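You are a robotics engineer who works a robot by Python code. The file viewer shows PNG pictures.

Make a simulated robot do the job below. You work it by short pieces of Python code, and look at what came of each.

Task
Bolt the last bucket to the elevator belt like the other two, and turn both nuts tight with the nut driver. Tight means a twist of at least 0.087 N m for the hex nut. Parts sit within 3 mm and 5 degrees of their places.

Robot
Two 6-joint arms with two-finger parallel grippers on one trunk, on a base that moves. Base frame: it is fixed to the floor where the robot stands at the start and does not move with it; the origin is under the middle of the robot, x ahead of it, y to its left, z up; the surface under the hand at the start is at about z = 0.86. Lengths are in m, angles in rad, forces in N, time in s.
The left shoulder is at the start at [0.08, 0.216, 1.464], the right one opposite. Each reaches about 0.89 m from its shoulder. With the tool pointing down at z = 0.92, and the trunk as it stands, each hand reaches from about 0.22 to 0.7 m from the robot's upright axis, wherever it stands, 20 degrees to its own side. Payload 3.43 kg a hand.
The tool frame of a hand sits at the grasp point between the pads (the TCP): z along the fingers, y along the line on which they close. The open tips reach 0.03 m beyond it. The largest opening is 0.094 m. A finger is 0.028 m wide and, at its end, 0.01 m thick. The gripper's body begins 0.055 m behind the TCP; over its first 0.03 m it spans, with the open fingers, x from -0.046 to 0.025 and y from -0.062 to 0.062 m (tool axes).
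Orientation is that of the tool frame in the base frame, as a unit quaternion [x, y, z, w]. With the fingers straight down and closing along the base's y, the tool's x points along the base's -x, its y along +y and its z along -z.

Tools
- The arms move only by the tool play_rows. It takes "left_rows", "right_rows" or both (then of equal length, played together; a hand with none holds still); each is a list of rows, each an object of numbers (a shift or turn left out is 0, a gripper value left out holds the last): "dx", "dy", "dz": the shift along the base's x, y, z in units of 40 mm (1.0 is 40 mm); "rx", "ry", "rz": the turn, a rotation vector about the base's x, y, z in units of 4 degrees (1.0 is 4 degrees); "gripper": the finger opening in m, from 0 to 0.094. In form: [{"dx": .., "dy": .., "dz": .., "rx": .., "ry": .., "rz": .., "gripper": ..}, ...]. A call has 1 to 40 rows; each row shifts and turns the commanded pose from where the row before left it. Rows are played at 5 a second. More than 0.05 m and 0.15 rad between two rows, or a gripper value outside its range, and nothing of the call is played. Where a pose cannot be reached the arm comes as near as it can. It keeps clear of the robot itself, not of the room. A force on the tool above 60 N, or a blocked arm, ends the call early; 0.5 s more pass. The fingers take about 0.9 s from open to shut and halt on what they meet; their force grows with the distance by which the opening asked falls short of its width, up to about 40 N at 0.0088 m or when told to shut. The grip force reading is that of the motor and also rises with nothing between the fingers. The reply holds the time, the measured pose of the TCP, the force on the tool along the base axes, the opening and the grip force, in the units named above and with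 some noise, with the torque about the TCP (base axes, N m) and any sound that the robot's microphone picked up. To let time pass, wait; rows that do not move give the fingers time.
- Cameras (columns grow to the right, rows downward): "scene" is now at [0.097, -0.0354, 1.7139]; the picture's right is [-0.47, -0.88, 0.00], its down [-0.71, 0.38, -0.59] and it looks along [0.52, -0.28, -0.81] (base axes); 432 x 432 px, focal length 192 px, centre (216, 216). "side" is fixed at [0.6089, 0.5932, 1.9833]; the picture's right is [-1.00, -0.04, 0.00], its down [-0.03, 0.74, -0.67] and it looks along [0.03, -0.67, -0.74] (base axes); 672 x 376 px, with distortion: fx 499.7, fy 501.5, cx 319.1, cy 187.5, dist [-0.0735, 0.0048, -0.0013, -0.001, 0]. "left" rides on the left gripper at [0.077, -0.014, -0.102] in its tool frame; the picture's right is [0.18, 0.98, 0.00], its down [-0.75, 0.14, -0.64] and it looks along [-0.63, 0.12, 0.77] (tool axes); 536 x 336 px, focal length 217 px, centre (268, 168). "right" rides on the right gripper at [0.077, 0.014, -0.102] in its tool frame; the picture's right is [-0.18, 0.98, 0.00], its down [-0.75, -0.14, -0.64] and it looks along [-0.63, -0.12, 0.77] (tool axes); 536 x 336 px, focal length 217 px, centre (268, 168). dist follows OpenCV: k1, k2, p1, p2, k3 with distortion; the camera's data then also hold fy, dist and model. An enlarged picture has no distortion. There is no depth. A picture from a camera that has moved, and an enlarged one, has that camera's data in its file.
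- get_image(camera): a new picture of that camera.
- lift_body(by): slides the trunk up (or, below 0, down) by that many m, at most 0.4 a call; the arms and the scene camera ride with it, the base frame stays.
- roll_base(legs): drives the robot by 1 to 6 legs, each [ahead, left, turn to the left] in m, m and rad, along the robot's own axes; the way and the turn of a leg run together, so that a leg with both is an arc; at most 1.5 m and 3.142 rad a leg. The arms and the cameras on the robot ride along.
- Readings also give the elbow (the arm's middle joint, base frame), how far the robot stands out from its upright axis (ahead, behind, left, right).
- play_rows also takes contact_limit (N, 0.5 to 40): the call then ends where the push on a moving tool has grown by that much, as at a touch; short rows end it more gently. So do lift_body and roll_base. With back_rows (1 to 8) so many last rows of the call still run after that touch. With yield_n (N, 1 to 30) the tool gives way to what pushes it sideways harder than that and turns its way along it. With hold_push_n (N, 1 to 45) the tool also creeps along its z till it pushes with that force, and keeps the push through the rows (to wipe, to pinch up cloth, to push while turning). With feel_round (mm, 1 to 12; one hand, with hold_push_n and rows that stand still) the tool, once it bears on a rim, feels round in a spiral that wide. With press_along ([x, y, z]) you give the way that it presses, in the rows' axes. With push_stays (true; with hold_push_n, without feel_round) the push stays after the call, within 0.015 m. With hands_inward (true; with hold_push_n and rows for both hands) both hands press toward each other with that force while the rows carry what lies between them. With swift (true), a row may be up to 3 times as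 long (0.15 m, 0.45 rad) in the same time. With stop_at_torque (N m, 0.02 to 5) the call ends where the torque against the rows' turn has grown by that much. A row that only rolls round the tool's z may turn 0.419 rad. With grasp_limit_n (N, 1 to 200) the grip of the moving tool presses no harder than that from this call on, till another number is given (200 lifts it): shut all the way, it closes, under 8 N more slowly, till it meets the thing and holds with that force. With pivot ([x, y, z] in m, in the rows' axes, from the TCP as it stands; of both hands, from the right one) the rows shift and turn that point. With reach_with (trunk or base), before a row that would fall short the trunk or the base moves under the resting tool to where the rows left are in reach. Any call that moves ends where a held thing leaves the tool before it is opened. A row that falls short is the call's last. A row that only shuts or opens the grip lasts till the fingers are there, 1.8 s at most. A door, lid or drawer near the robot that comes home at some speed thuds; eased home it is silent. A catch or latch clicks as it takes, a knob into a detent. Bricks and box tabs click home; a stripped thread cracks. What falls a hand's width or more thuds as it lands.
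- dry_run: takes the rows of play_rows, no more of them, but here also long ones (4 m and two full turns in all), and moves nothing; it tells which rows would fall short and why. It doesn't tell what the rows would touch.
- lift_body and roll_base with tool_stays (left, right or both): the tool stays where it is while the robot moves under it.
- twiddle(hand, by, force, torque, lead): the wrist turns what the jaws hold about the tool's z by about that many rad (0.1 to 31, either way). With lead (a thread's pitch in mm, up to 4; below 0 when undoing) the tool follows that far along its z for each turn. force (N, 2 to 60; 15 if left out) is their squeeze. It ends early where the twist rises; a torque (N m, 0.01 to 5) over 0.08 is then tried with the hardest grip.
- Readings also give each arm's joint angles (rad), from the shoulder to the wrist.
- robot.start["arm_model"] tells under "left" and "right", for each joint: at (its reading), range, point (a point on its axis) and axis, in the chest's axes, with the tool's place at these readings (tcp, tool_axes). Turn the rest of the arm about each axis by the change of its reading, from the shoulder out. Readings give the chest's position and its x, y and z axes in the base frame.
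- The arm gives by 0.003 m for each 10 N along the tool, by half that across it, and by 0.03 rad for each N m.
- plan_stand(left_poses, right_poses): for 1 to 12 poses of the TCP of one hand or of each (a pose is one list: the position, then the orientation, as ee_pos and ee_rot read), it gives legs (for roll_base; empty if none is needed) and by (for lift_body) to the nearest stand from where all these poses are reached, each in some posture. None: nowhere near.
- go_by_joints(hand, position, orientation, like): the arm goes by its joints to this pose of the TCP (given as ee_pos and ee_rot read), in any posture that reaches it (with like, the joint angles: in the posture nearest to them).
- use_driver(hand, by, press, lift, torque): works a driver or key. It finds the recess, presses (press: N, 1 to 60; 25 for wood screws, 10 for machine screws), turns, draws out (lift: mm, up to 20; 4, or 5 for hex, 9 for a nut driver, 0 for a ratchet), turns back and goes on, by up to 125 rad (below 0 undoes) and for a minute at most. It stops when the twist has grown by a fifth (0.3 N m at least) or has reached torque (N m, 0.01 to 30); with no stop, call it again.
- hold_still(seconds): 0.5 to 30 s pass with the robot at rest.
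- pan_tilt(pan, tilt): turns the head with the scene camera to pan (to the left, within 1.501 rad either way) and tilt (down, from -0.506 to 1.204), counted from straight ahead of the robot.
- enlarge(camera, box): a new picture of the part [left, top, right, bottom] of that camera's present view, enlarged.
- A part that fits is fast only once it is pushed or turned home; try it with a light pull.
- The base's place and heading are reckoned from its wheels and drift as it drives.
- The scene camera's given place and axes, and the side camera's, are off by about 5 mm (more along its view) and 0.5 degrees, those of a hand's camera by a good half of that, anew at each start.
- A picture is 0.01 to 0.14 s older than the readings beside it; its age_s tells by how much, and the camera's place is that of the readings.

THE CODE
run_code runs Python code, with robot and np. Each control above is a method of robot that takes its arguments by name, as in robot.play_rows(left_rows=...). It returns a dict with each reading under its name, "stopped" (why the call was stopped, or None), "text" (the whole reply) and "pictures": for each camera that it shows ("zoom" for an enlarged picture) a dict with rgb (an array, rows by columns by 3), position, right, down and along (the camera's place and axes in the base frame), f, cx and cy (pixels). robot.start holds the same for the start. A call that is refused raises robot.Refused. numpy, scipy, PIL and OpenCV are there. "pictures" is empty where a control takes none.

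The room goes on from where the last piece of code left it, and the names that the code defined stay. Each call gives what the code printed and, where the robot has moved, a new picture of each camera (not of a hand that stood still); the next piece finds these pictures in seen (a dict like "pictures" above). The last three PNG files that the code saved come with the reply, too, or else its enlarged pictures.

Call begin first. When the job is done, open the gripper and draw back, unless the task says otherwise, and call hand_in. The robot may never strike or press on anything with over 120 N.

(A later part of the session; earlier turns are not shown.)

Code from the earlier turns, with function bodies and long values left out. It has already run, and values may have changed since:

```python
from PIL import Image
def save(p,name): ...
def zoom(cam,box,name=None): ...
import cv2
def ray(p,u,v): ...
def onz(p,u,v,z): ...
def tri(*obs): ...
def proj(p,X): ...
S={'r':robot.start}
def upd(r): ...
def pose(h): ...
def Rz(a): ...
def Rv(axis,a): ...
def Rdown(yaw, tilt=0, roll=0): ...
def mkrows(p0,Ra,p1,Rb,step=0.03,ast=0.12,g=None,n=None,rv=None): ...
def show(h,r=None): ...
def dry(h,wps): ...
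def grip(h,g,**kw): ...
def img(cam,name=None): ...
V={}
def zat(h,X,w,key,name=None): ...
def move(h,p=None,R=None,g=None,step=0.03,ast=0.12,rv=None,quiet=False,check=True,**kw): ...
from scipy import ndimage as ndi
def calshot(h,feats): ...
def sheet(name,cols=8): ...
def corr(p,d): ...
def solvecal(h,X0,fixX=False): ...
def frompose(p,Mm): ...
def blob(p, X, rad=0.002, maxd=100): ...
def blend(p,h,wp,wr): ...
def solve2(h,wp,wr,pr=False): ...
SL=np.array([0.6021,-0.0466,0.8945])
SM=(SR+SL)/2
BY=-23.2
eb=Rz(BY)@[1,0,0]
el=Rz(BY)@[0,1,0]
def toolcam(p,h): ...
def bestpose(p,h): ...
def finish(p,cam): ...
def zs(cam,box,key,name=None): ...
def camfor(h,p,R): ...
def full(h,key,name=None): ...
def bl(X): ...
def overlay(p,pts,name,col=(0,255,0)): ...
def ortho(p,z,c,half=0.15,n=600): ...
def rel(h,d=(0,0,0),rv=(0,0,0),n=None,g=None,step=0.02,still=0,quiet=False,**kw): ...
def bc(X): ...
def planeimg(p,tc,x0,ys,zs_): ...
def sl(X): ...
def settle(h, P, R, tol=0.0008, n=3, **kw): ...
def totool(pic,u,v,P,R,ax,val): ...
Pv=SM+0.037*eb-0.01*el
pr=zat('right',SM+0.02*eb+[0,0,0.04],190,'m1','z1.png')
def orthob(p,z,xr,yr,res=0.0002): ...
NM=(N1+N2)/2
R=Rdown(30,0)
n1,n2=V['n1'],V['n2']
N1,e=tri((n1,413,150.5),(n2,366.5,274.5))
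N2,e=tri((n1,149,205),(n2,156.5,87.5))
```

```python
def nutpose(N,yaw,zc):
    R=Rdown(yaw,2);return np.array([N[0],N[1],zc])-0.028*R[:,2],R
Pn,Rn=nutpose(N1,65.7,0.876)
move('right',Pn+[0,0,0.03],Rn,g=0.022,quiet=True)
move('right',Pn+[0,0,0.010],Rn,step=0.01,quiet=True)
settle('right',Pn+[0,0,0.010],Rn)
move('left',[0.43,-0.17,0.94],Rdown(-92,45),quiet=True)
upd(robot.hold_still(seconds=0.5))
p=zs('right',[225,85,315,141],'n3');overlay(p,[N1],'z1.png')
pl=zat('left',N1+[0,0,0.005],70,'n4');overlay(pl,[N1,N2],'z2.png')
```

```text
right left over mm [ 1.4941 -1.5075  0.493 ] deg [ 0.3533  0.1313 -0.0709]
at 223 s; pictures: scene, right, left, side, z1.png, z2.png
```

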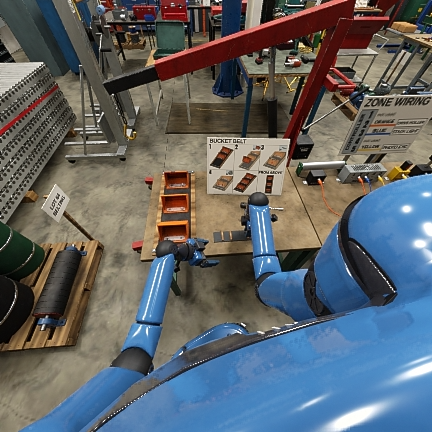

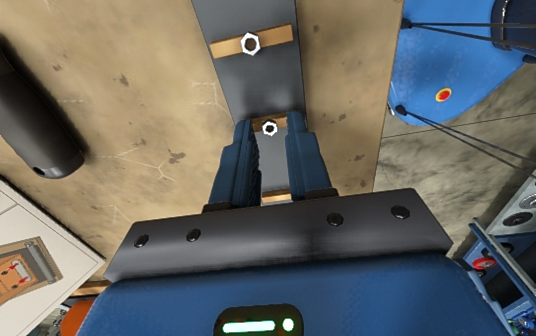

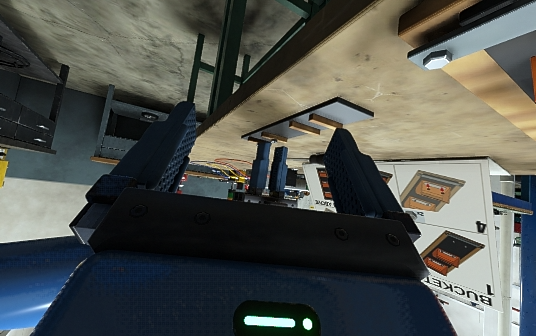

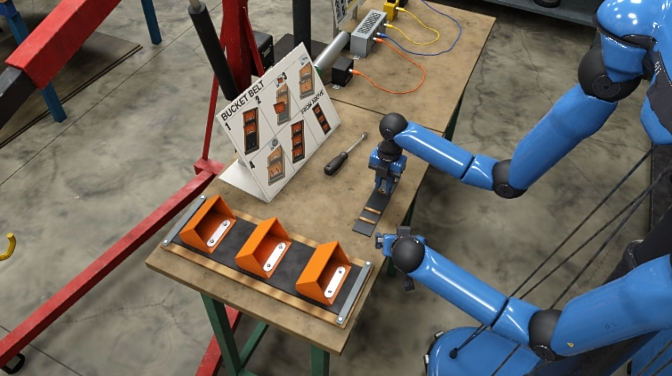

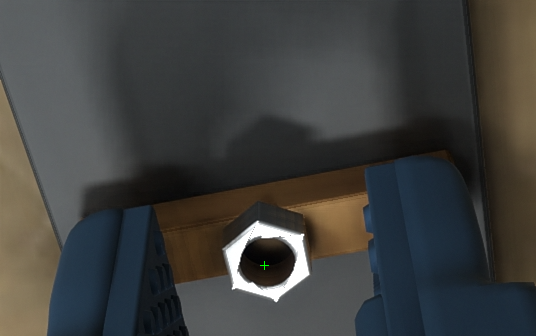

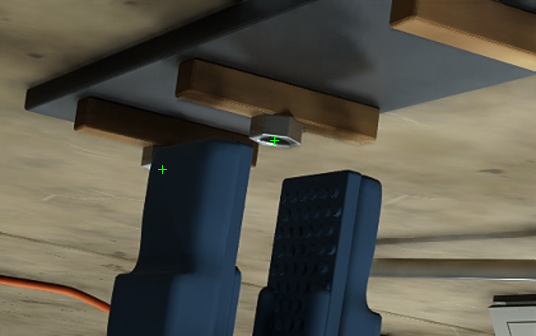

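```python
def nutfind(p,X,z):
    # centre of the bright hexagonal top face, on the plane z
    n=200;half=0.01;im=ortho(p,z,X,half,n).astype(float)
    g=im.min(2);t=0.5*(np.percentile(g,97)+np.median(g))
    m=ndi.binary_fill_holes(ndi.binary_closing(g>t,iterations=2));lab,k=ndi.label(m)
    i=np.argmax(ndi.sum(m,lab,range(1,k+1)))+1;ii,jj=np.nonzero(lab==i);res=2*half/(n-1)
    c=np.array([X[0]+half-ii.mean()*res,X[1]+half-jj.mean()*res,z])
    w=((half-ii*res)-(c[0]-X[0]))+1j*((half-jj*res)-(c[1]-X[1]))
    return c,np.degrees(np.angle((w**6).sum()))/6,len(ii)*res*res*1e6
def servo_nut(N,n=4,tol=0.0004):
    for i in range(n):
        p=zs('right',[225,85,315,141],'n3');P,R=p['best']
        c,ang,area=nutfind(p,N,0.878);tip=P+0.028*R[:,2];d=c-tip;d[2]=0
        print('nut',c,'ang %.1f area %.0f'%(ang,area),'off mm',d*1000,'tip z %.4f'%tip[2])
        if np.linalg.norm(d)<tol or i==n-1 or not 70<area<105: break
        rel('right',d*0.7,n=1,still=3,quiet=True)
    return p,d
p,d=servo_nut(N1)
```

```text
nut [ 0.4541 -0.3985  0.878 ] ang 7.6 area 79 off mm [ 0.8395 -1.179   0.    ] tip z 0.8854
nut [ 0.4548 -0.3984  0.878 ] ang 7.2 area 79 off mm [0.5677 0.1315 0.    ] tip z 0.8867
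nut [ 0.4556 -0.3994  0.878 ] ang 7.1 area 80 off mm [-0.1561 -0.69    0.    ] tip z 0.8862
nut [ 0.4549 -0.3983  0.878 ] ang 7.0 area 81 off mm [0.2328 0.4663 0.    ] tip z 0.8862
at 225 s; pictures: scene, side, 444_zoom.png, 446_zoom.png, 448_zoom.png
```

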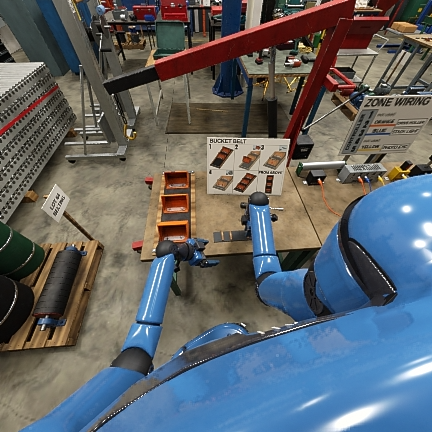

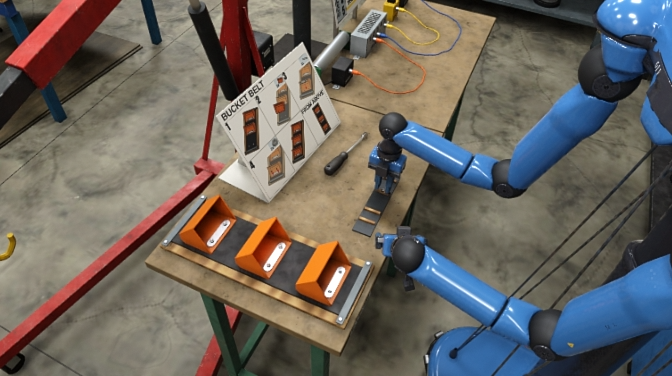

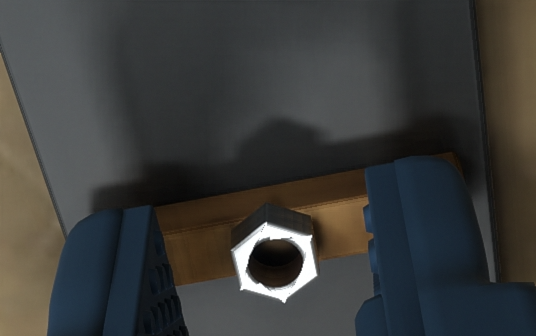

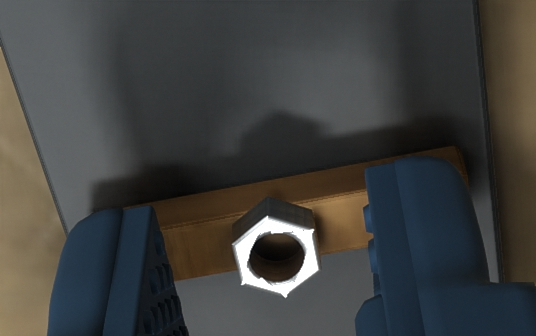

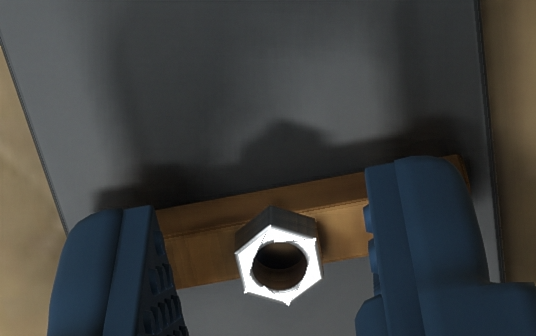

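```python
rel('right',[0,0,-0.006],[0,0,1.3],n=3,contact_limit=3,quiet=True)
rel('right',[0,0,-0.007],step=0.0008,contact_limit=2.5)
upd(robot.hold_still(seconds=0.5));show('right');print(S['r']['right_mean force'])
p=zs('right',[225,95,315,151],'n3','z1.png');P,R=p['best']
c,ang,area=nutfind(p,N1,0.878);print(c,ang,area,'tool',R.T@(c-P)*1000)
for zz_ in(0.025,0.026,0.027): print(totool(p,*proj(p,c),P,R,2,zz_))
pl=zat('left',N1+[0,0,0.003],60,'n4','z2.png')
```

```text
right t 228.0 p [ 0.4542 -0.4005  0.9042] z [ 0.0123  0.0249 -0.9996] yaw 66.9 F [-0.4, 0.0, 0.6] T [0.01, 0.05, 0.01] open 0.0223 gf 0.6 stop stopped in row 7 (right hand): the force on the tool changed by as much as was asked; the commanded pose now lies on the row's line, as far along as the tool got
   q [0.473, 0.171, 0.0, 1.578, 0.03, -1.747, -1.634]
right t 228.5 p [ 0.4542 -0.4005  0.9042] z [ 0.0123  0.0249 -0.9996] yaw 66.9 F [-0.3, -0.6, 0.8] T [0.03, 0.02, -0.02] open 0.0223 gf 0.3 stop None
   q [0.473, 0.169, 0.0, 1.578, 0.03, -1.747, -1.634]
[-0.61, -0.1, 0.57]
[ 0.4551 -0.3989  0.878 ] 7.536491603810404 79.01820661094416 tool [-0.4177 -0.0772 26.0558]
[ 0.228   0.0221 25.    ]
[-0.3836 -0.0719 26.    ]
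[-0.9952 -0.166  27.    ]
at 228 s; pictures: scene, right, side, z1.png, z2.png
```

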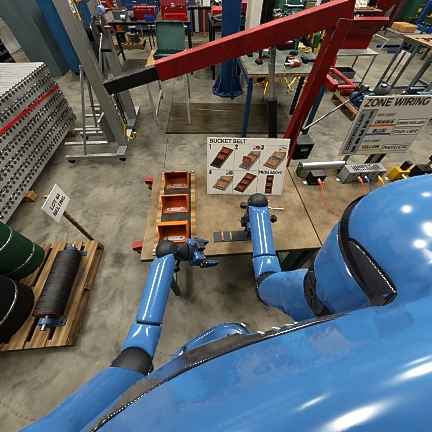

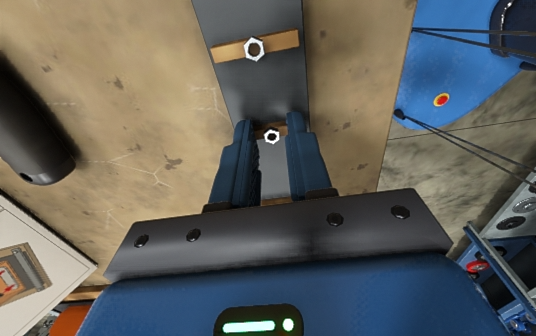

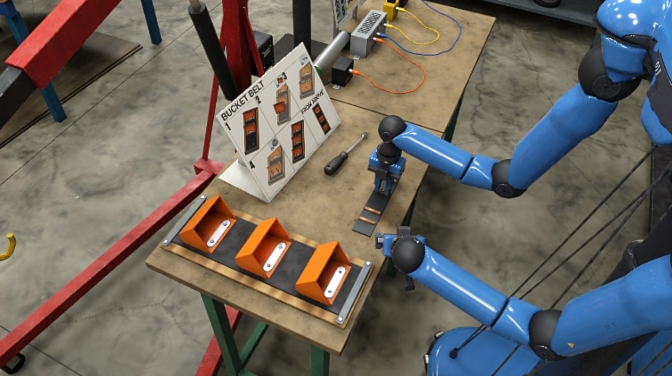

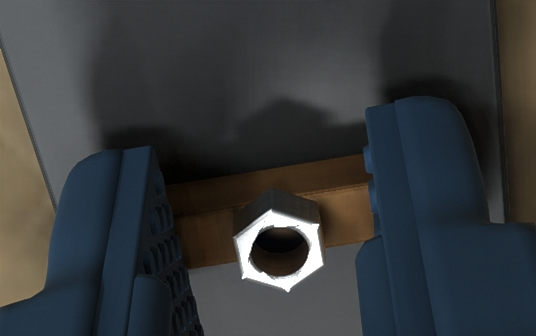

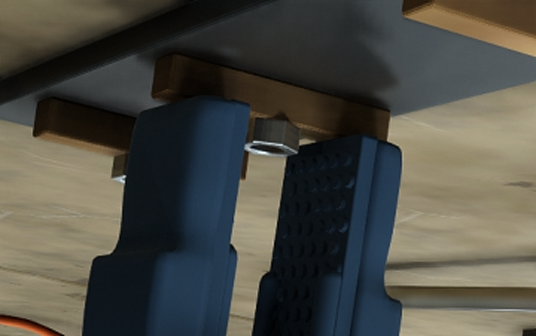

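```python
rel('right',[0,0,0.0004],n=1,still=2,quiet=True)
grip('right',0.015)
grip('right',0.0,grasp_limit_n=20)
upd(robot.hold_still(seconds=0.5))
p=zs('right',[225,95,315,151],'n3','z1.png')
rel('right',[0,0,0.03],step=0.006)
upd(robot.hold_still(seconds=0.5))
p=zs('right',[225,95,315,151],'n5','z2.png');P,R=p['best']
pl=zat('left',P+0.026*R[:,2],60,'n4','z3.png')
```

```text
right t 229.7 p [ 0.4543 -0.4006  0.9042] z [ 0.0112  0.0266 -0.9996] yaw 66.9 F [-0.1, 0.1, 0.2] T [0.0, 0.02, -0.03] open 0.0154 gf 0.0 stop None
   q [0.471, 0.171, 0.0, 1.576, 0.03, -1.749, -1.634]
right t 230.5 p [ 0.4543 -0.4006  0.9042] z [ 0.0112  0.0266 -0.9996] yaw 66.9 F [-0.4, 0.3, 0.9] T [-0.02, 0.03, 0.03] open 0.0093 gf 18.0 stop None
   q [0.471, 0.171, 0.0, 1.576, 0.03, -1.749, -1.634]
right t 232.3 p [ 0.4553 -0.3998  0.9334] z [ 0.0123  0.0249 -0.9996] yaw 66.9 F [0.3, -0.7, -0.1] T [0.01, -0.01, 0.01] open 0.0093 gf 17.4 stop None
   q [0.471, 0.18, 0.0, 1.658, 0.03, -1.838, -1.63]
at 233 s; pictures: scene, right, side, z1.png, z2.png, z3.png
```

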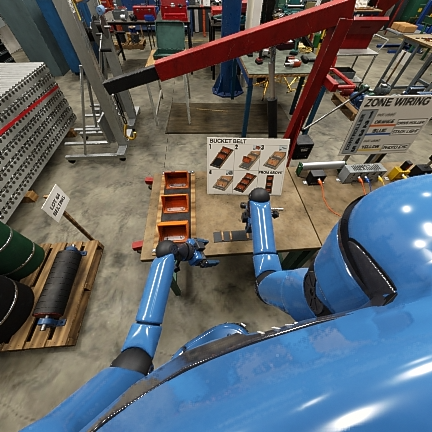

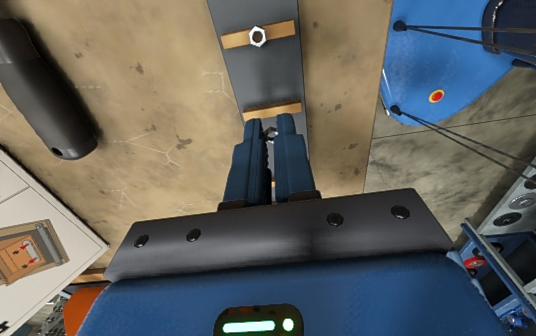

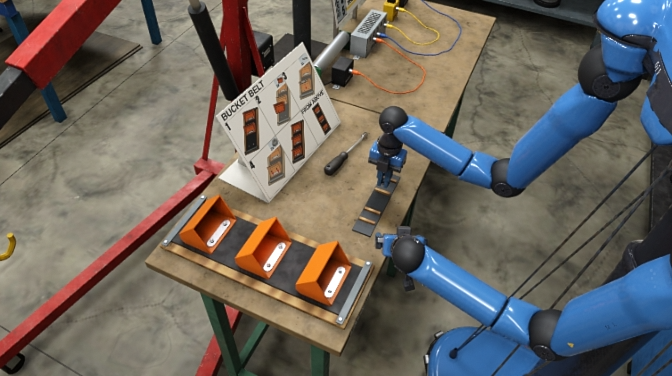

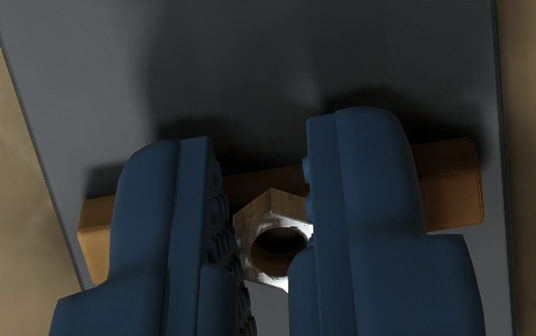

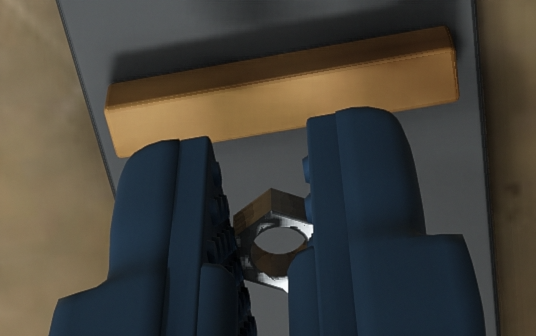

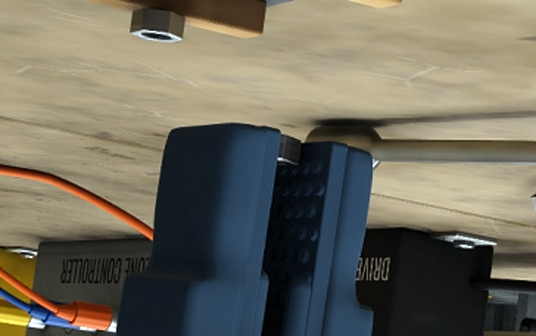

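```python
move('left',[0.44,-0.06,0.96],Rdown(-70,45),quiet=True)
move('left',[0.495,0.035,0.94],Rdown(-50,45),quiet=True)
NB=np.array([-0.0003,0,0.031])
def Rst(phi): return Rdown(BY,1.8)@Rz(phi)   # phi>0: clockwise from above
Rq=Rst(20);Pq=SL+[0,0,0.004]-Rq@NB
rel('right',[0,0,0.05],quiet=True)
move('right',Pq-0.03*eb-0.13*el+[0,0,0.085],Rdown(0,5),quiet=True)
move('right',Pq-0.02*eb+[0,0,0.085],Rq,quiet=True)
move('right',Pq-0.012*eb+[0,0,0.015],Rq,step=0.012,contact_limit=3,quiet=True)
move('right',Pq,Rq,step=0.005,contact_limit=3)
upd(robot.hold_still(seconds=0.7));show('right')
def look2(Sx,n1='z1.png',n2='z2.png',w=50):
    pr=zs('right',[225,95,315,151],'r1',n1);pl=zat('left',Sx,w,'l1',n2);P,R=pr['best']
    print('nut bottom (belt mm)',bc(P+R@NB),'stud',bc(Sx),'tilt',np.degrees([R[:,2]@eb,R[:,2]@el]),'F',S['r'].get('right_mean force'))
    return pr,pl
pr,pl=look2(SL);print(proj(pl,SL),proj(pr,SL))
zoom('side',[280,190,400,310],'z3.png');
```

```text
right t 244.9 p [ 0.6023 -0.0463  0.9299] z [ 0.0301 -0.0163 -0.9994] yaw -43.3 F [-0.1, 0.3, 0.7] T [0.01, 0.0, 0.02] open 0.0093 gf 17.2 stop None
   q [-0.325, 0.565, 0.0, 1.063, -0.024, -1.606, 1.079]
right t 245.6 p [ 0.602  -0.0463  0.9298] z [ 0.0301 -0.0162 -0.9994] yaw -43.2 F [0.1, -0.4, 0.5] T [-0.01, 0.03, -0.06] open 0.0093 gf 18.0 stop None
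   q [-0.325, 0.564, 0.0, 1.065, -0.024, -1.606, 1.079]
nut bottom (belt mm) [  0.942   32.3122 898.5121] stud [ -0.0008  31.9862 894.5   ] tilt [ 1.9322 -0.1928] F [0.09, 0.15, 0.07]
[272.383  172.0707] [272.5334 205.729 ]
at 246 s; pictures: scene, right, left, side, z1.png, z2.png, z3.png
```

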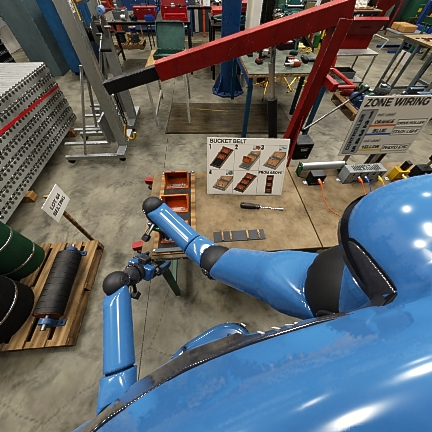

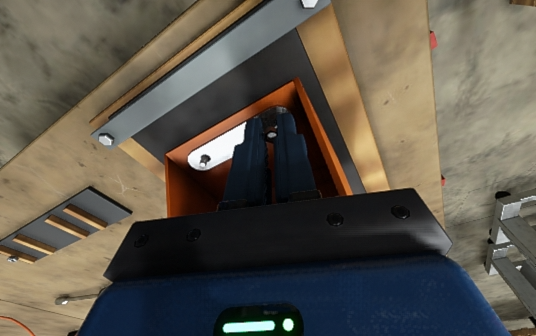

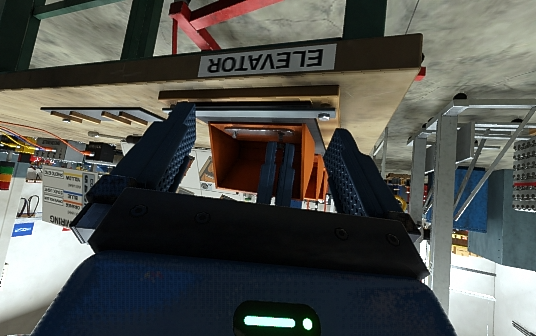

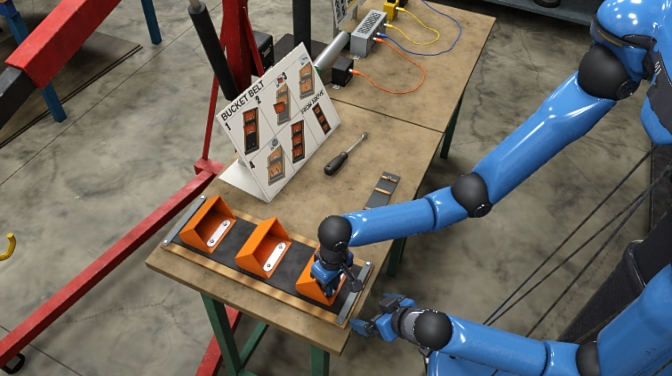

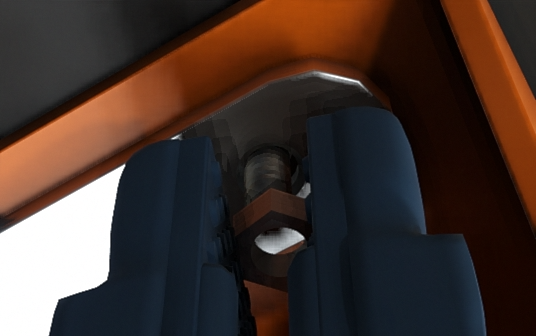

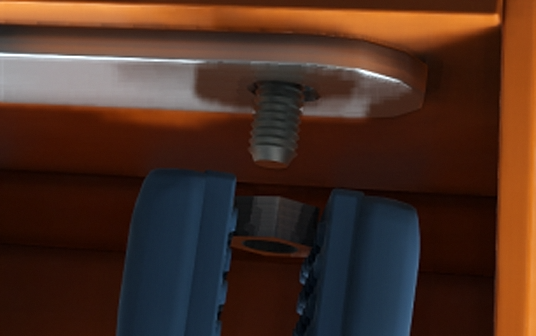

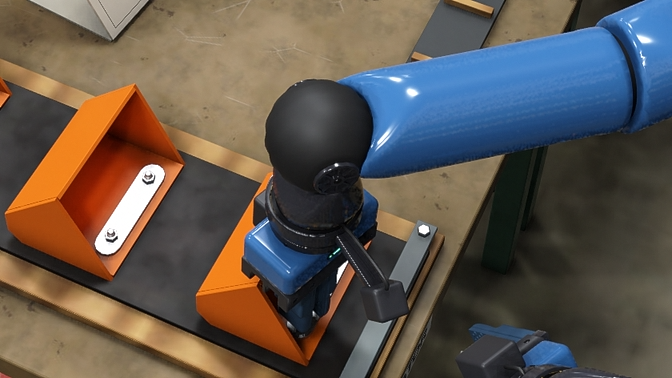

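```python
def circ(c,r,n=24,R=np.eye(3)): 
    a=np.linspace(0,2*np.pi,n,endpoint=False);return np.array(c)+(np.stack([np.cos(a),np.sin(a),0*a],1)*r)@R.T
def ov2(p,sets,name,box=None,sc=3,gam=0.6):
    im=(255*(p['rgb']/255.)**gam).astype(np.uint8);l,t,r_,b=box or (0,0,im.shape[1],im.shape[0])
    im=cv2.resize(np.ascontiguousarray(im[t:b,l:r_]),None,fx=sc,fy=sc,interpolation=cv2.INTER_CUBIC)
    for pts,col in sets:
        for X in np.atleast_2d(pts):
            uv=(proj(p,X)-[l,t])*sc-0.5;cv2.circle(im,tuple(int(round(c)) for c in uv),1,col,-1)
    if name: Image.fromarray(im).save(name)
    return im
P,R=pr['best']
ov2(pr,[(circ([SL[0],SL[1],0.8845],0.003),(0,255,0)),(circ([SL[0],SL[1],0.8925],0.003),(255,255,0)),(circ(P+R@(NB-[0,0,0.005]),0.0033),(0,255,255))],'z1.png',(190,120,360,300),4)
```

```text
at 246 s; pictures: z1.png
```

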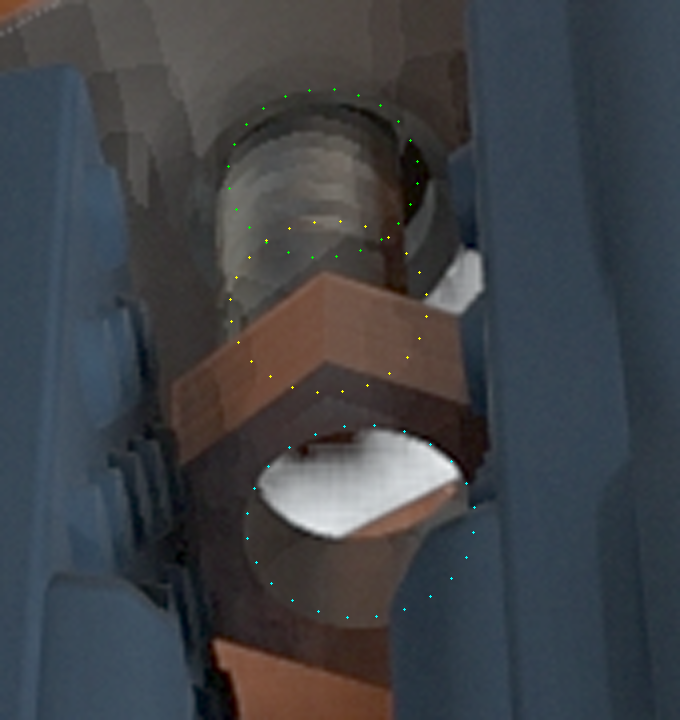

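```python
rel('right',R@np.array([-0.0007,-0.0007,0])*[1,1,0]+[0,0,-0.003],n=2,still=3,contact_limit=3)
pr,pl=look2(SL,None,'z2.png')
def ovn(pr,Sx,name='z1.png'):
    P,R=pr['best']
    ov2(pr,[(circ([Sx[0],Sx[1],0.8845],0.003),(0,255,0)),(circ(P+R@(NB+[0,0,0.001]),0.002),(255,255,0)),(circ(P+R@(NB-[0,0,0.005]),0.0033),(0,255,255))],name,(190,120,360,300),4)
ovn(pr,SL)
```

```text
right t 246.8 p [ 0.6013 -0.0464  0.9268] z [ 0.0301 -0.0162 -0.9994] yaw -43.2 F [0.2, 0.5, -0.2] T [-0.01, -0.03, 0.04] open 0.0093 gf 17.5 stop None
   q [-0.323, 0.56, 0.0, 1.063, -0.024, -1.6, 1.075]
nut bottom (belt mm) [  0.9366  31.2991 896.3021] stud [ -0.0008  31.9862 894.5   ] tilt [ 1.9447 -0.2067] F [0.1, -0.16, 0.14]
at 247 s; pictures: scene, side, z2.png, z1.png
```

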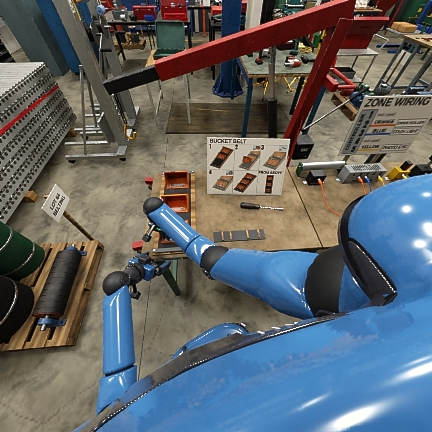

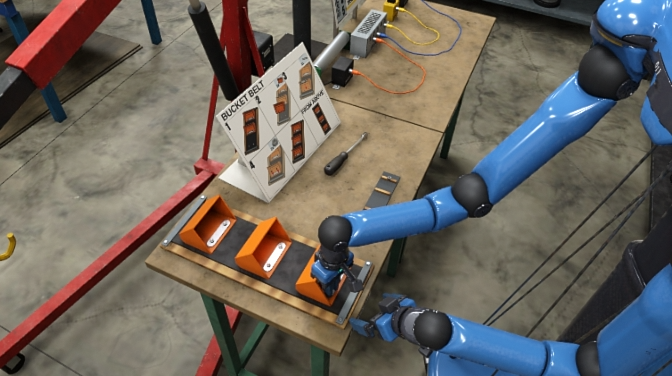

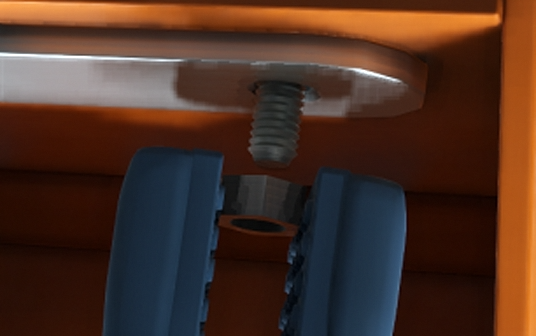

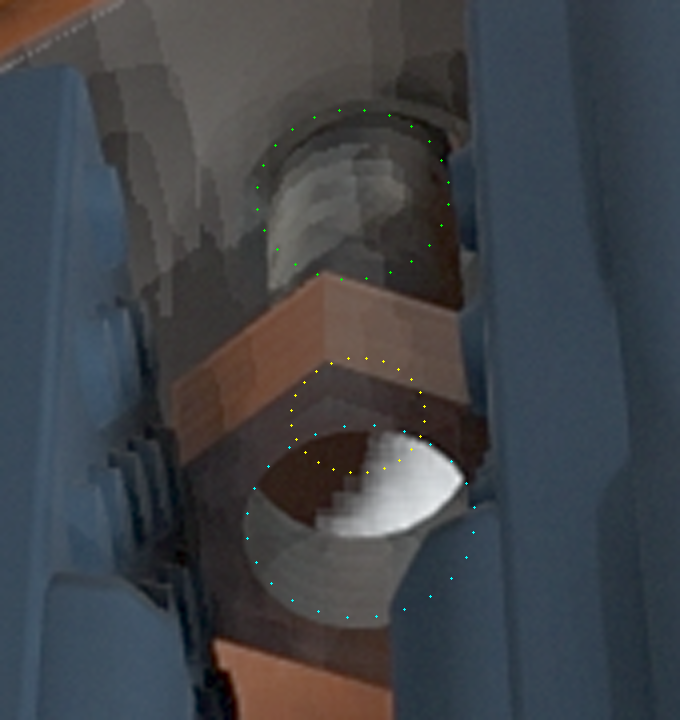

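```python
P,R=pr['best']
rel('right',R@np.array([0,0.0004,0])*[1,1,0]+[0,0,-0.001],n=1,still=2,contact_limit=3,quiet=True)
rel('right',[0,0,-0.006],step=0.0006,contact_limit=3)
upd(robot.hold_still(seconds=0.7))
pr,pl=look2(SL,None,'z2.png');ovn(pr,SL)
```

```text
right t 250.6 p [ 0.6008 -0.0464  0.9215] z [ 0.0275 -0.0173 -0.9995] yaw -43.2 F [-0.8, 0.2, -0.9] T [0.01, 0.04, 0.0] open 0.0093 gf 16.9 stop stopped in row 11 (right hand): the force on the tool changed by as much as was asked; the commanded pose now lies on the row's line, as far along as the tool got
   q [-0.323, 0.564, 0.0, 1.035, -0.024, -1.578, 1.077]
nut bottom (belt mm) [  0.03    32.0643 890.5494] stud [ -0.0008  31.9862 894.5   ] tilt [ 1.8521 -0.325 ] F [-1.87, 0.33, -1.65]
at 251 s; pictures: scene, right, side, z2.png, z1.png
```

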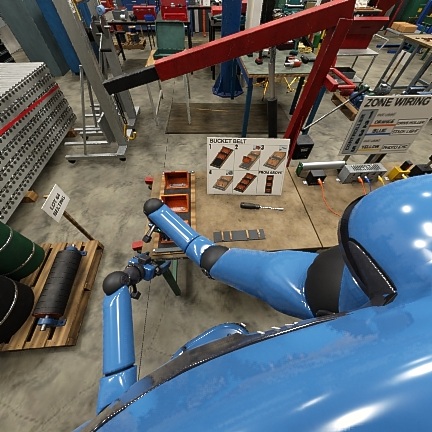

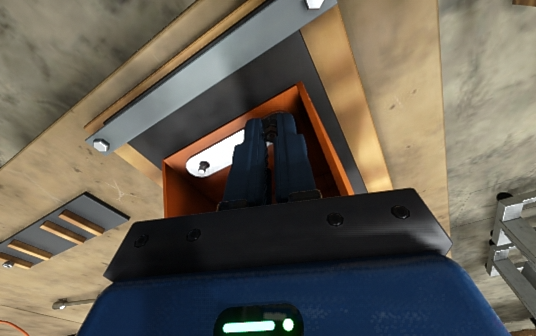

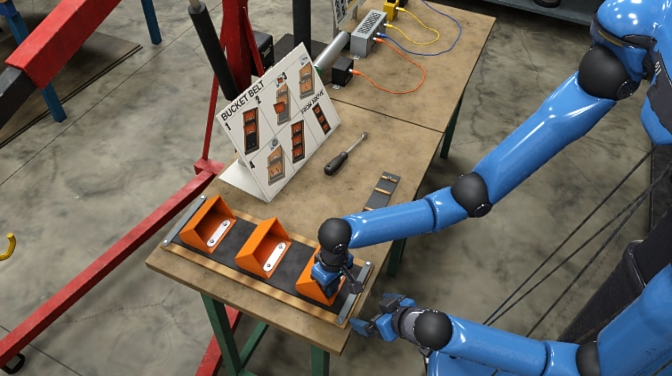

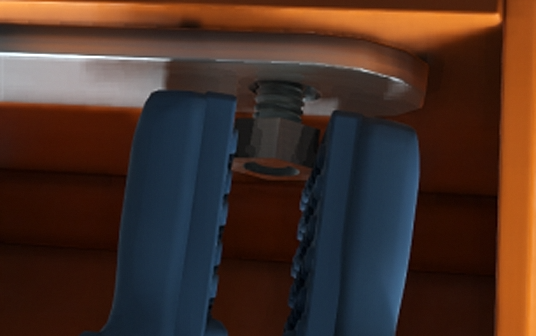

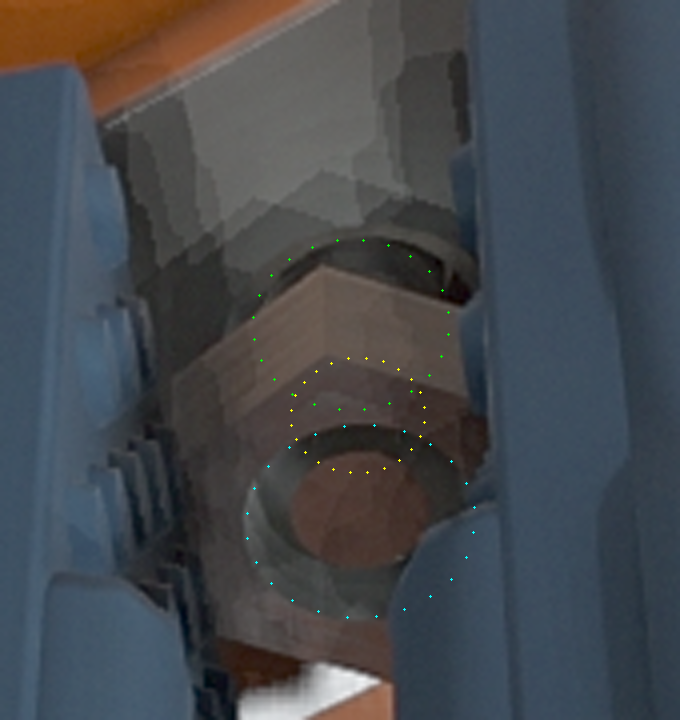

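```python
def roll(h,deg,dz=0,**kw):
    P,R=pose(h);z=R[:,2]
    return rel(h,z*dz,z*deg,n=max(1,int(np.ceil(abs(deg)/7.6))),quiet=True,**kw)
def ft(h,tag=''):
    r=S['r'];P,R=pose(h);print(tag,'P',bc(P+R@NB).round(1),'phi %.1f'%(BY-np.degrees(np.arctan2(-R[0,1],R[1,1]))),'F',r.get(h+'_mean force',r[h+'_wrist_force']),'T',r[h+'_wrist_torque'],'open',r[h+'_opening'],r['stopped'] or '',[l for l in r['text'].split('\n') if 'sound' in l or 'heard' in l])
rel('right',[-0.0002,0,-0.0005],n=1,still=3,quiet=True);ft('right','relax')
roll('right',10,still=3);ft('right','+10')
upd(robot.play_rows(right_rows=[{'gripper':0.0135}]));ft('right','open')
look2(SL,None,'z1.png')
roll('right',-60,still=3,contact_limit=4);ft('right','back')
look2(SL,'z2.png','z3.png');
```

```text
relax P [  0.   31.4 890.5] phi 20.0 F [-1.27, -0.35, -0.18] T [-0.01, 0.03, 0.0] open 0.0093  []
+10 P [  0.   31.5 890.5] phi 29.8 F [-2.36, 0.76, 0.86] T [0.03, 0.09, -0.01] open 0.0093  []
open P [  1.8  32.2 890.5] phi 29.8 F [-0.9, 0.19, 0.37] T [0.0, -0.01, -0.01] open 0.0134  []
nut bottom (belt mm) [  1.2864  32.1037 890.0984] stud [ -0.0008  31.9862 894.5   ] tilt [ 1.7173 -0.0353] F [-0.9, 0.19, 0.37]
back P [  1.9  32.3 891. ] phi -30.2 F [-0.05, 0.0, -0.21] T [-0.03, 0.0, -0.02] open 0.0134  []
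nut bottom (belt mm) [  1.4136  32.6345 890.6798] stud [ -0.0008  31.9862 894.5   ] tilt [ 1.9007 -0.1363] F [-0.05, 0.0, -0.21]
at 256 s; pictures: scene, right, side, z1.png, z2.png, z3.png
```

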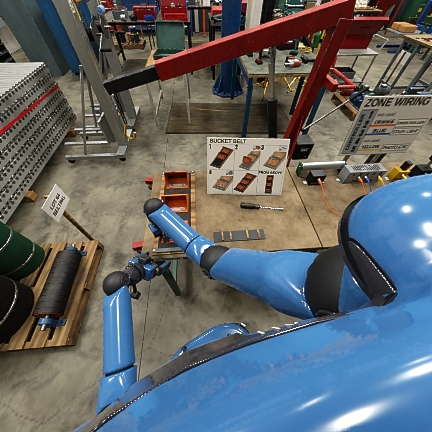

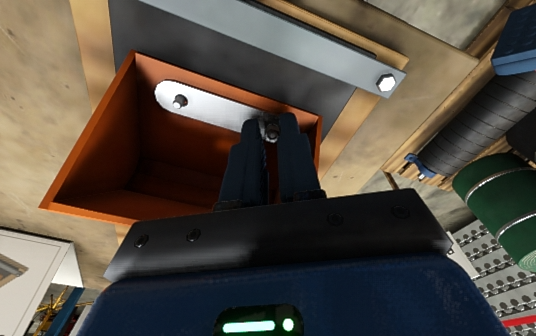

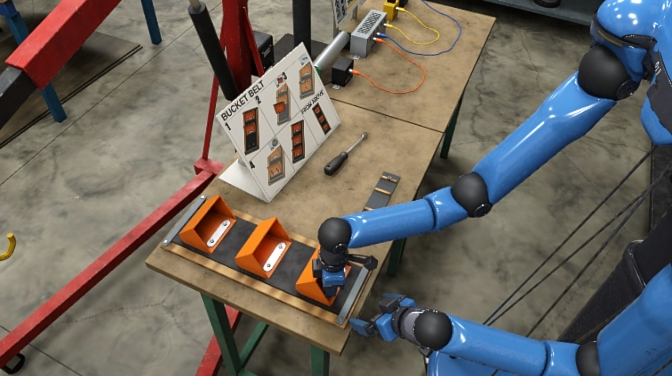

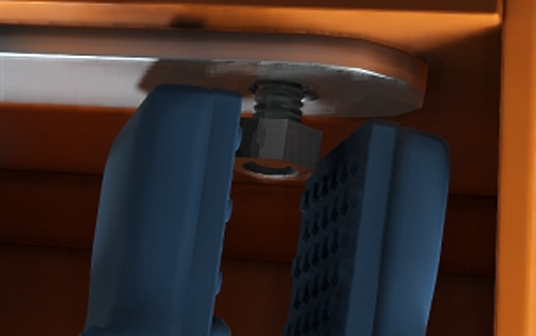

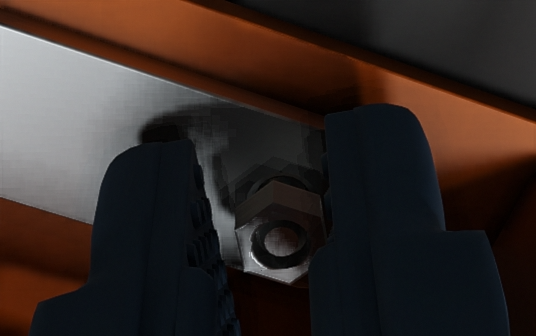

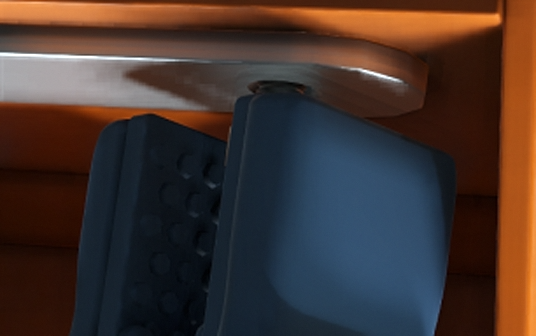

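```python
rel('right',-0.0013*eb-0.0004*el,n=1,still=3,quiet=True);ft('right','centre')
def stroke(last=False,dz=0.000167):
    upd(robot.play_rows(right_rows=[{'gripper':0.0}],grasp_limit_n=20))
    roll('right',60,dz,still=2,stop_at_torque=0.15);ft('right','cw ')
    if S['r']['stopped']: return False
    upd(robot.play_rows(right_rows=[{'gripper':0.014}]))
    if not last:
        roll('right',-60,still=1,contact_limit=4)
        if S['r']['stopped']: ft('right','back');return False
    return True
for i in range(6):
    if not stroke(i==5):break
upd(robot.hold_still(seconds=0.5));ft('right','end')
pr,pl=look2(SL);
```

```text
centre P [ -0.5  33.1 889.5] phi -30.1 F [-0.01, -0.33, 0.02] T [0.0, 0.03, -0.05] open 0.0134  []
cw  P [ -0.3  31.7 890. ] phi 29.8 F [-0.18, 1.36, 0.25] T [0.02, 0.1, -0.03] open 0.0093  []
cw  P [ -0.3  32.1 890.4] phi 29.9 F [3.0, -0.3, -2.06] T [-0.02, -0.05, 0.03] open 0.0092  []
cw  P [ -0.3  31.5 889.6] phi 30.2 F [1.85, -0.95, 0.4] T [0.03, -0.11, -0.02] open 0.0091  []
cw  P [  0.5  31.3 889.6] phi 29.7 F [0.56, 2.19, 0.12] T [0.1, -0.09, 0.03] open 0.0095  []
cw  P [ -0.1  31.7 890.1] phi 29.8 F [2.39, -1.49, 0.39] T [-0.03, -0.05, 0.03] open 0.0095  []
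cw  P [ -0.8  32.2 890.8] phi 29.8 F [-0.54, 0.13, 0.78] T [0.02, 0.02, -0.02] open 0.0095  []
end P [  1.1  31.6 890. ] phi 29.8 F [-0.06, -0.12, 0.26] T [0.0, -0.01, -0.01] open 0.0143  []
nut bottom (belt mm) [  0.3361  31.3248 890.0296] stud [ -0.0008  31.9862 894.5   ] tilt [ 2.1115 -0.4744] F [-0.06, -0.12, 0.26]
at 296 s; pictures: scene, right, side, z1.png, z2.png
```

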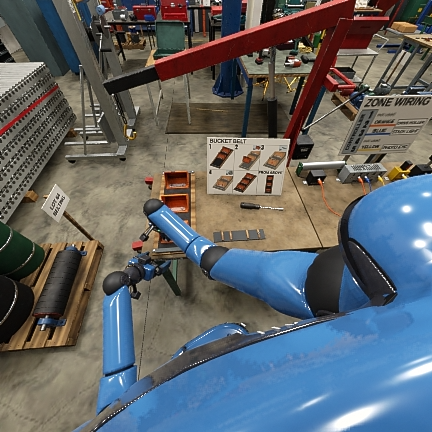

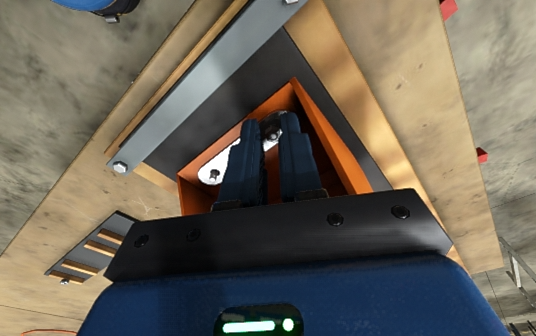

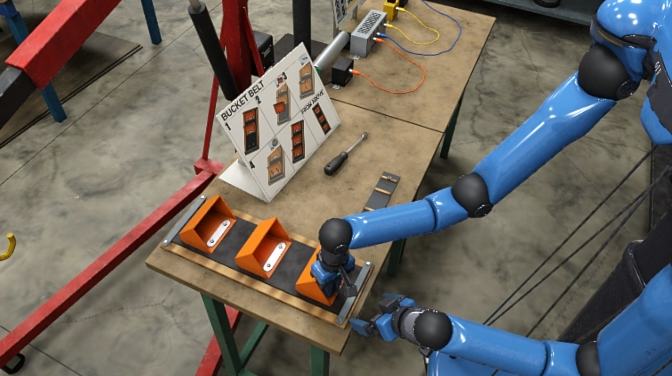

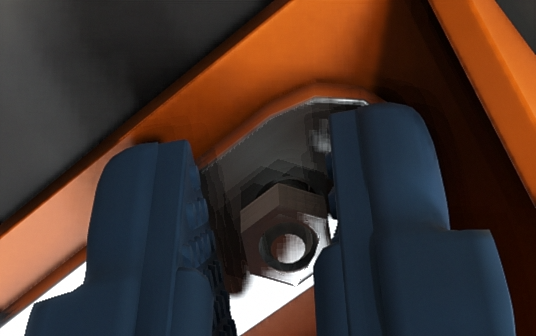

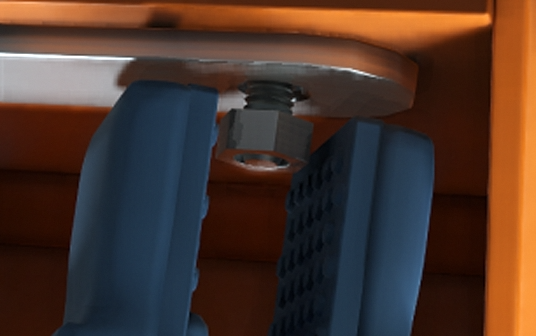

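```python
roll('right',-60,0.0005,still=1,contact_limit=4)
for i in range(6):
    if not stroke(i==5):break
upd(robot.play_rows(right_rows=[{'gripper':0.0}],grasp_limit_n=20))
rel('right',[0,0,0.0015],n=3,still=3,contact_limit=5,quiet=True);ft('right','pull')
upd(robot.play_rows(right_rows=[{'gripper':0.014}]))
roll('right',-25,still=1,contact_limit=4)
rel('right',[0,0,0.012],n=4,contact_limit=4,quiet=True)
rel('right',-0.015*eb+[0,0,0.08],step=0.015)
pl=zs('left',[230,105,320,161],'l1','z1.png')
```

```text
cw  P [  0.2  31.7 888.8] phi 29.7 F [2.46, -0.83, 1.39] T [-0.08, 0.01, 0.0] open 0.0094  []
cw  P [  1.1  31.2 888.2] phi 30.0 F [2.42, -1.36, 1.27] T [-0.05, -0.02, -0.03] open 0.0095  []
cw  P [ -0.1  32.5 889.2] phi 29.5 F [1.51, -0.27, 0.1] T [0.0, -0.05, 0.01] open 0.0094  []
cw  P [ -0.7  32.2 891.3] phi 29.9 F [0.15, 0.48, 1.0] T [0.04, 0.02, 0.06] open 0.0091  []
cw  P [  0.5  32.5 888.8] phi 29.9 F [0.75, 3.04, -0.07] T [0.05, 0.02, 0.03] open 0.0091  []
cw  P [ -0.9  31.8 889.2] phi 29.9 F [2.03, -1.02, 1.2] T [-0.04, -0.08, -0.01] open 0.0089  []
pull P [ -1.4  32.9 888.2] phi 29.9 F [2.99, -1.04, -2.87] T [-0.02, -0.1, -0.02] open 0.0094  []
right t 346.2 p [ 0.5858 -0.0397  1.0161] z [ 0.0349 -0.017  -0.9992] yaw -28.0 F [-1.7, 0.6, -0.9] T [-0.01, 0.01, 0.0] open 0.0148 gf 0.0 stop None
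   q [-0.347, 0.541, 0.0, 1.368, -0.028, -1.883, 0.827]
at 346 s; pictures: scene, right, side, z1.png
```

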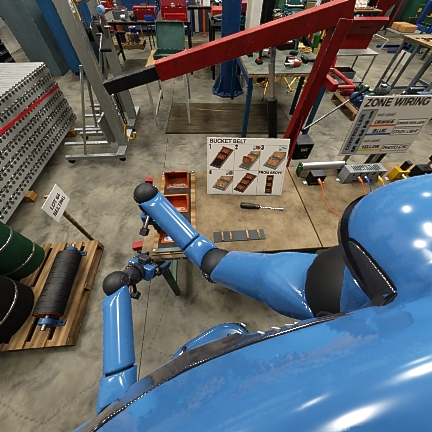

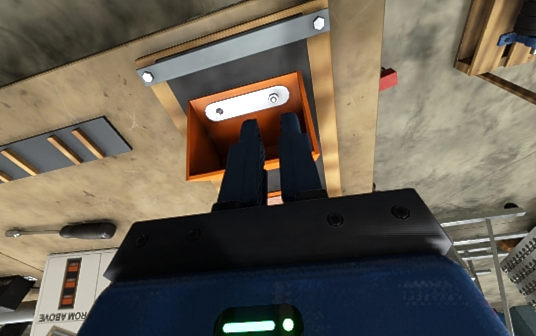

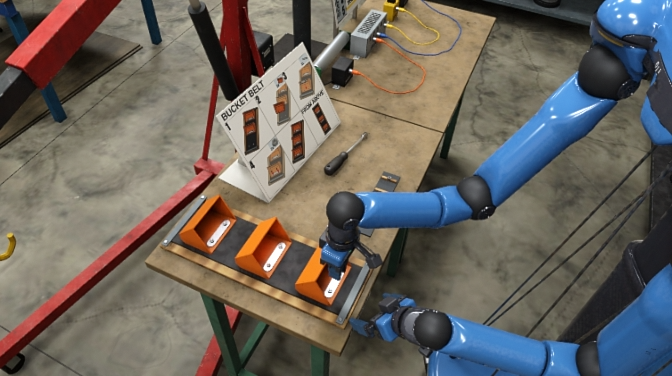

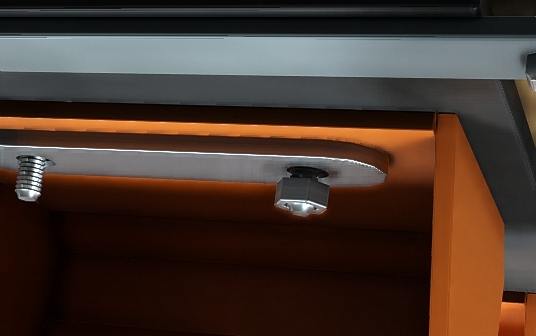

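```python
move('right',[0.54,-0.20,1.01],Rdown(20,8),g=0.022,quiet=True)
Pn,Rn=nutpose(N2,66.5,0.876)
move('right',Pn+[0,0,0.05],Rn,quiet=True)
move('right',Pn+[0,0,0.010],Rn,step=0.01,quiet=True)
upd(robot.hold_still(seconds=0.5))
p,d=servo_nut(N2,n=3,tol=0.0006);show('right');save(p,'z1.png')
```

```text
nut [ 0.4323 -0.4492  0.878 ] ang 7.3 area 79 off mm [-0.3067 -2.2495  0.    ] tip z 0.8846
nut [ 0.4323 -0.4484  0.878 ] ang 7.4 area 80 off mm [ 0.3607 -0.6979  0.    ] tip z 0.8854
nut [ 0.4323 -0.4484  0.878 ] ang 7.3 area 80 off mm [ 0.3628 -0.7226  0.    ] tip z 0.8853
right t 354.6 p [ 0.4314 -0.4491  0.9135] z [ 0.0153  0.0315 -0.9994] yaw 66.2 F [-0.5, 0.3, 0.8] T [-0.02, -0.02, -0.01] open 0.0224 gf 0.1 stop None
   q [0.602, 0.19, 0.0, 1.578, 0.035, -1.775, -1.752]
at 355 s; pictures: scene, right, side, z1.png
```

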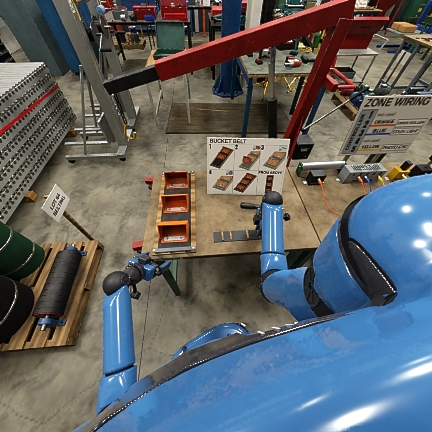

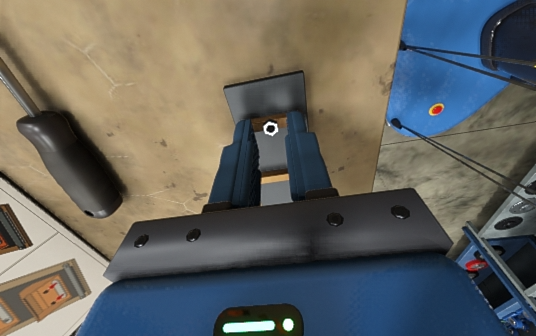

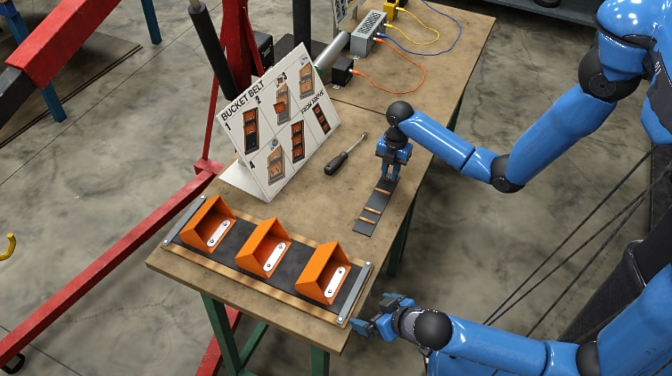

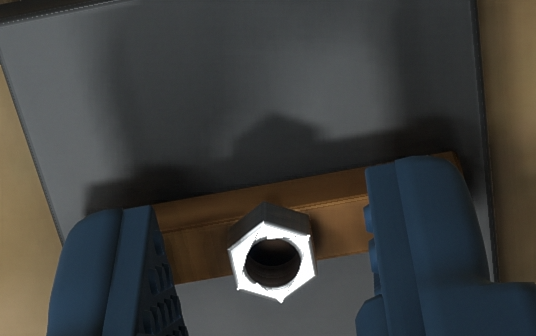

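```python
rel('right',[0.0002,-0.0002,-0.005],[0,0,1.1],n=3,contact_limit=3,quiet=True)
rel('right',[0,0,-0.007],step=0.0008,contact_limit=2.5)
upd(robot.hold_still(seconds=0.5));show('right');print(S['r']['right_mean force'])
p=zs('right',[225,95,315,151],'n3','z1.png');P,R=p['best']
c,ang,area=nutfind(p,N2,0.878);print(c,ang,area,'tool',R.T@(c-P)*1000,totool(p,*proj(p,c),P,R,2,0.026))
```

```text
right t 357.8 p [ 0.4331 -0.4504  0.9045] z [ 0.015   0.0316 -0.9994] yaw 67.5 F [-0.5, -0.5, 0.1] T [0.0, -0.01, 0.0] open 0.0224 gf 0.0 stop stopped in row 9 (right hand): the force on the tool changed by as much as was asked; the commanded pose now lies on the row's line, as far along as the tool got
   q [0.602, 0.197, 0.0, 1.541, 0.035, -1.747, -1.777]
right t 358.3 p [ 0.4331 -0.4504  0.9045] z [ 0.015   0.0316 -0.9994] yaw 67.5 F [-0.1, 0.9, 0.8] T [0.01, 0.01, 0.02] open 0.0222 gf 0.0 stop None
   q [0.602, 0.197, 0.0, 1.541, 0.035, -1.747, -1.777]
[-0.09, 0.33, 0.59]
[ 0.4323 -0.4491  0.878 ] 6.66524704004403 79.6040504027676 tool [ 0.6644  1.8488 26.0018] [ 0.6655  1.849  26.    ]
at 358 s; pictures: scene, right, side, z1.png
```

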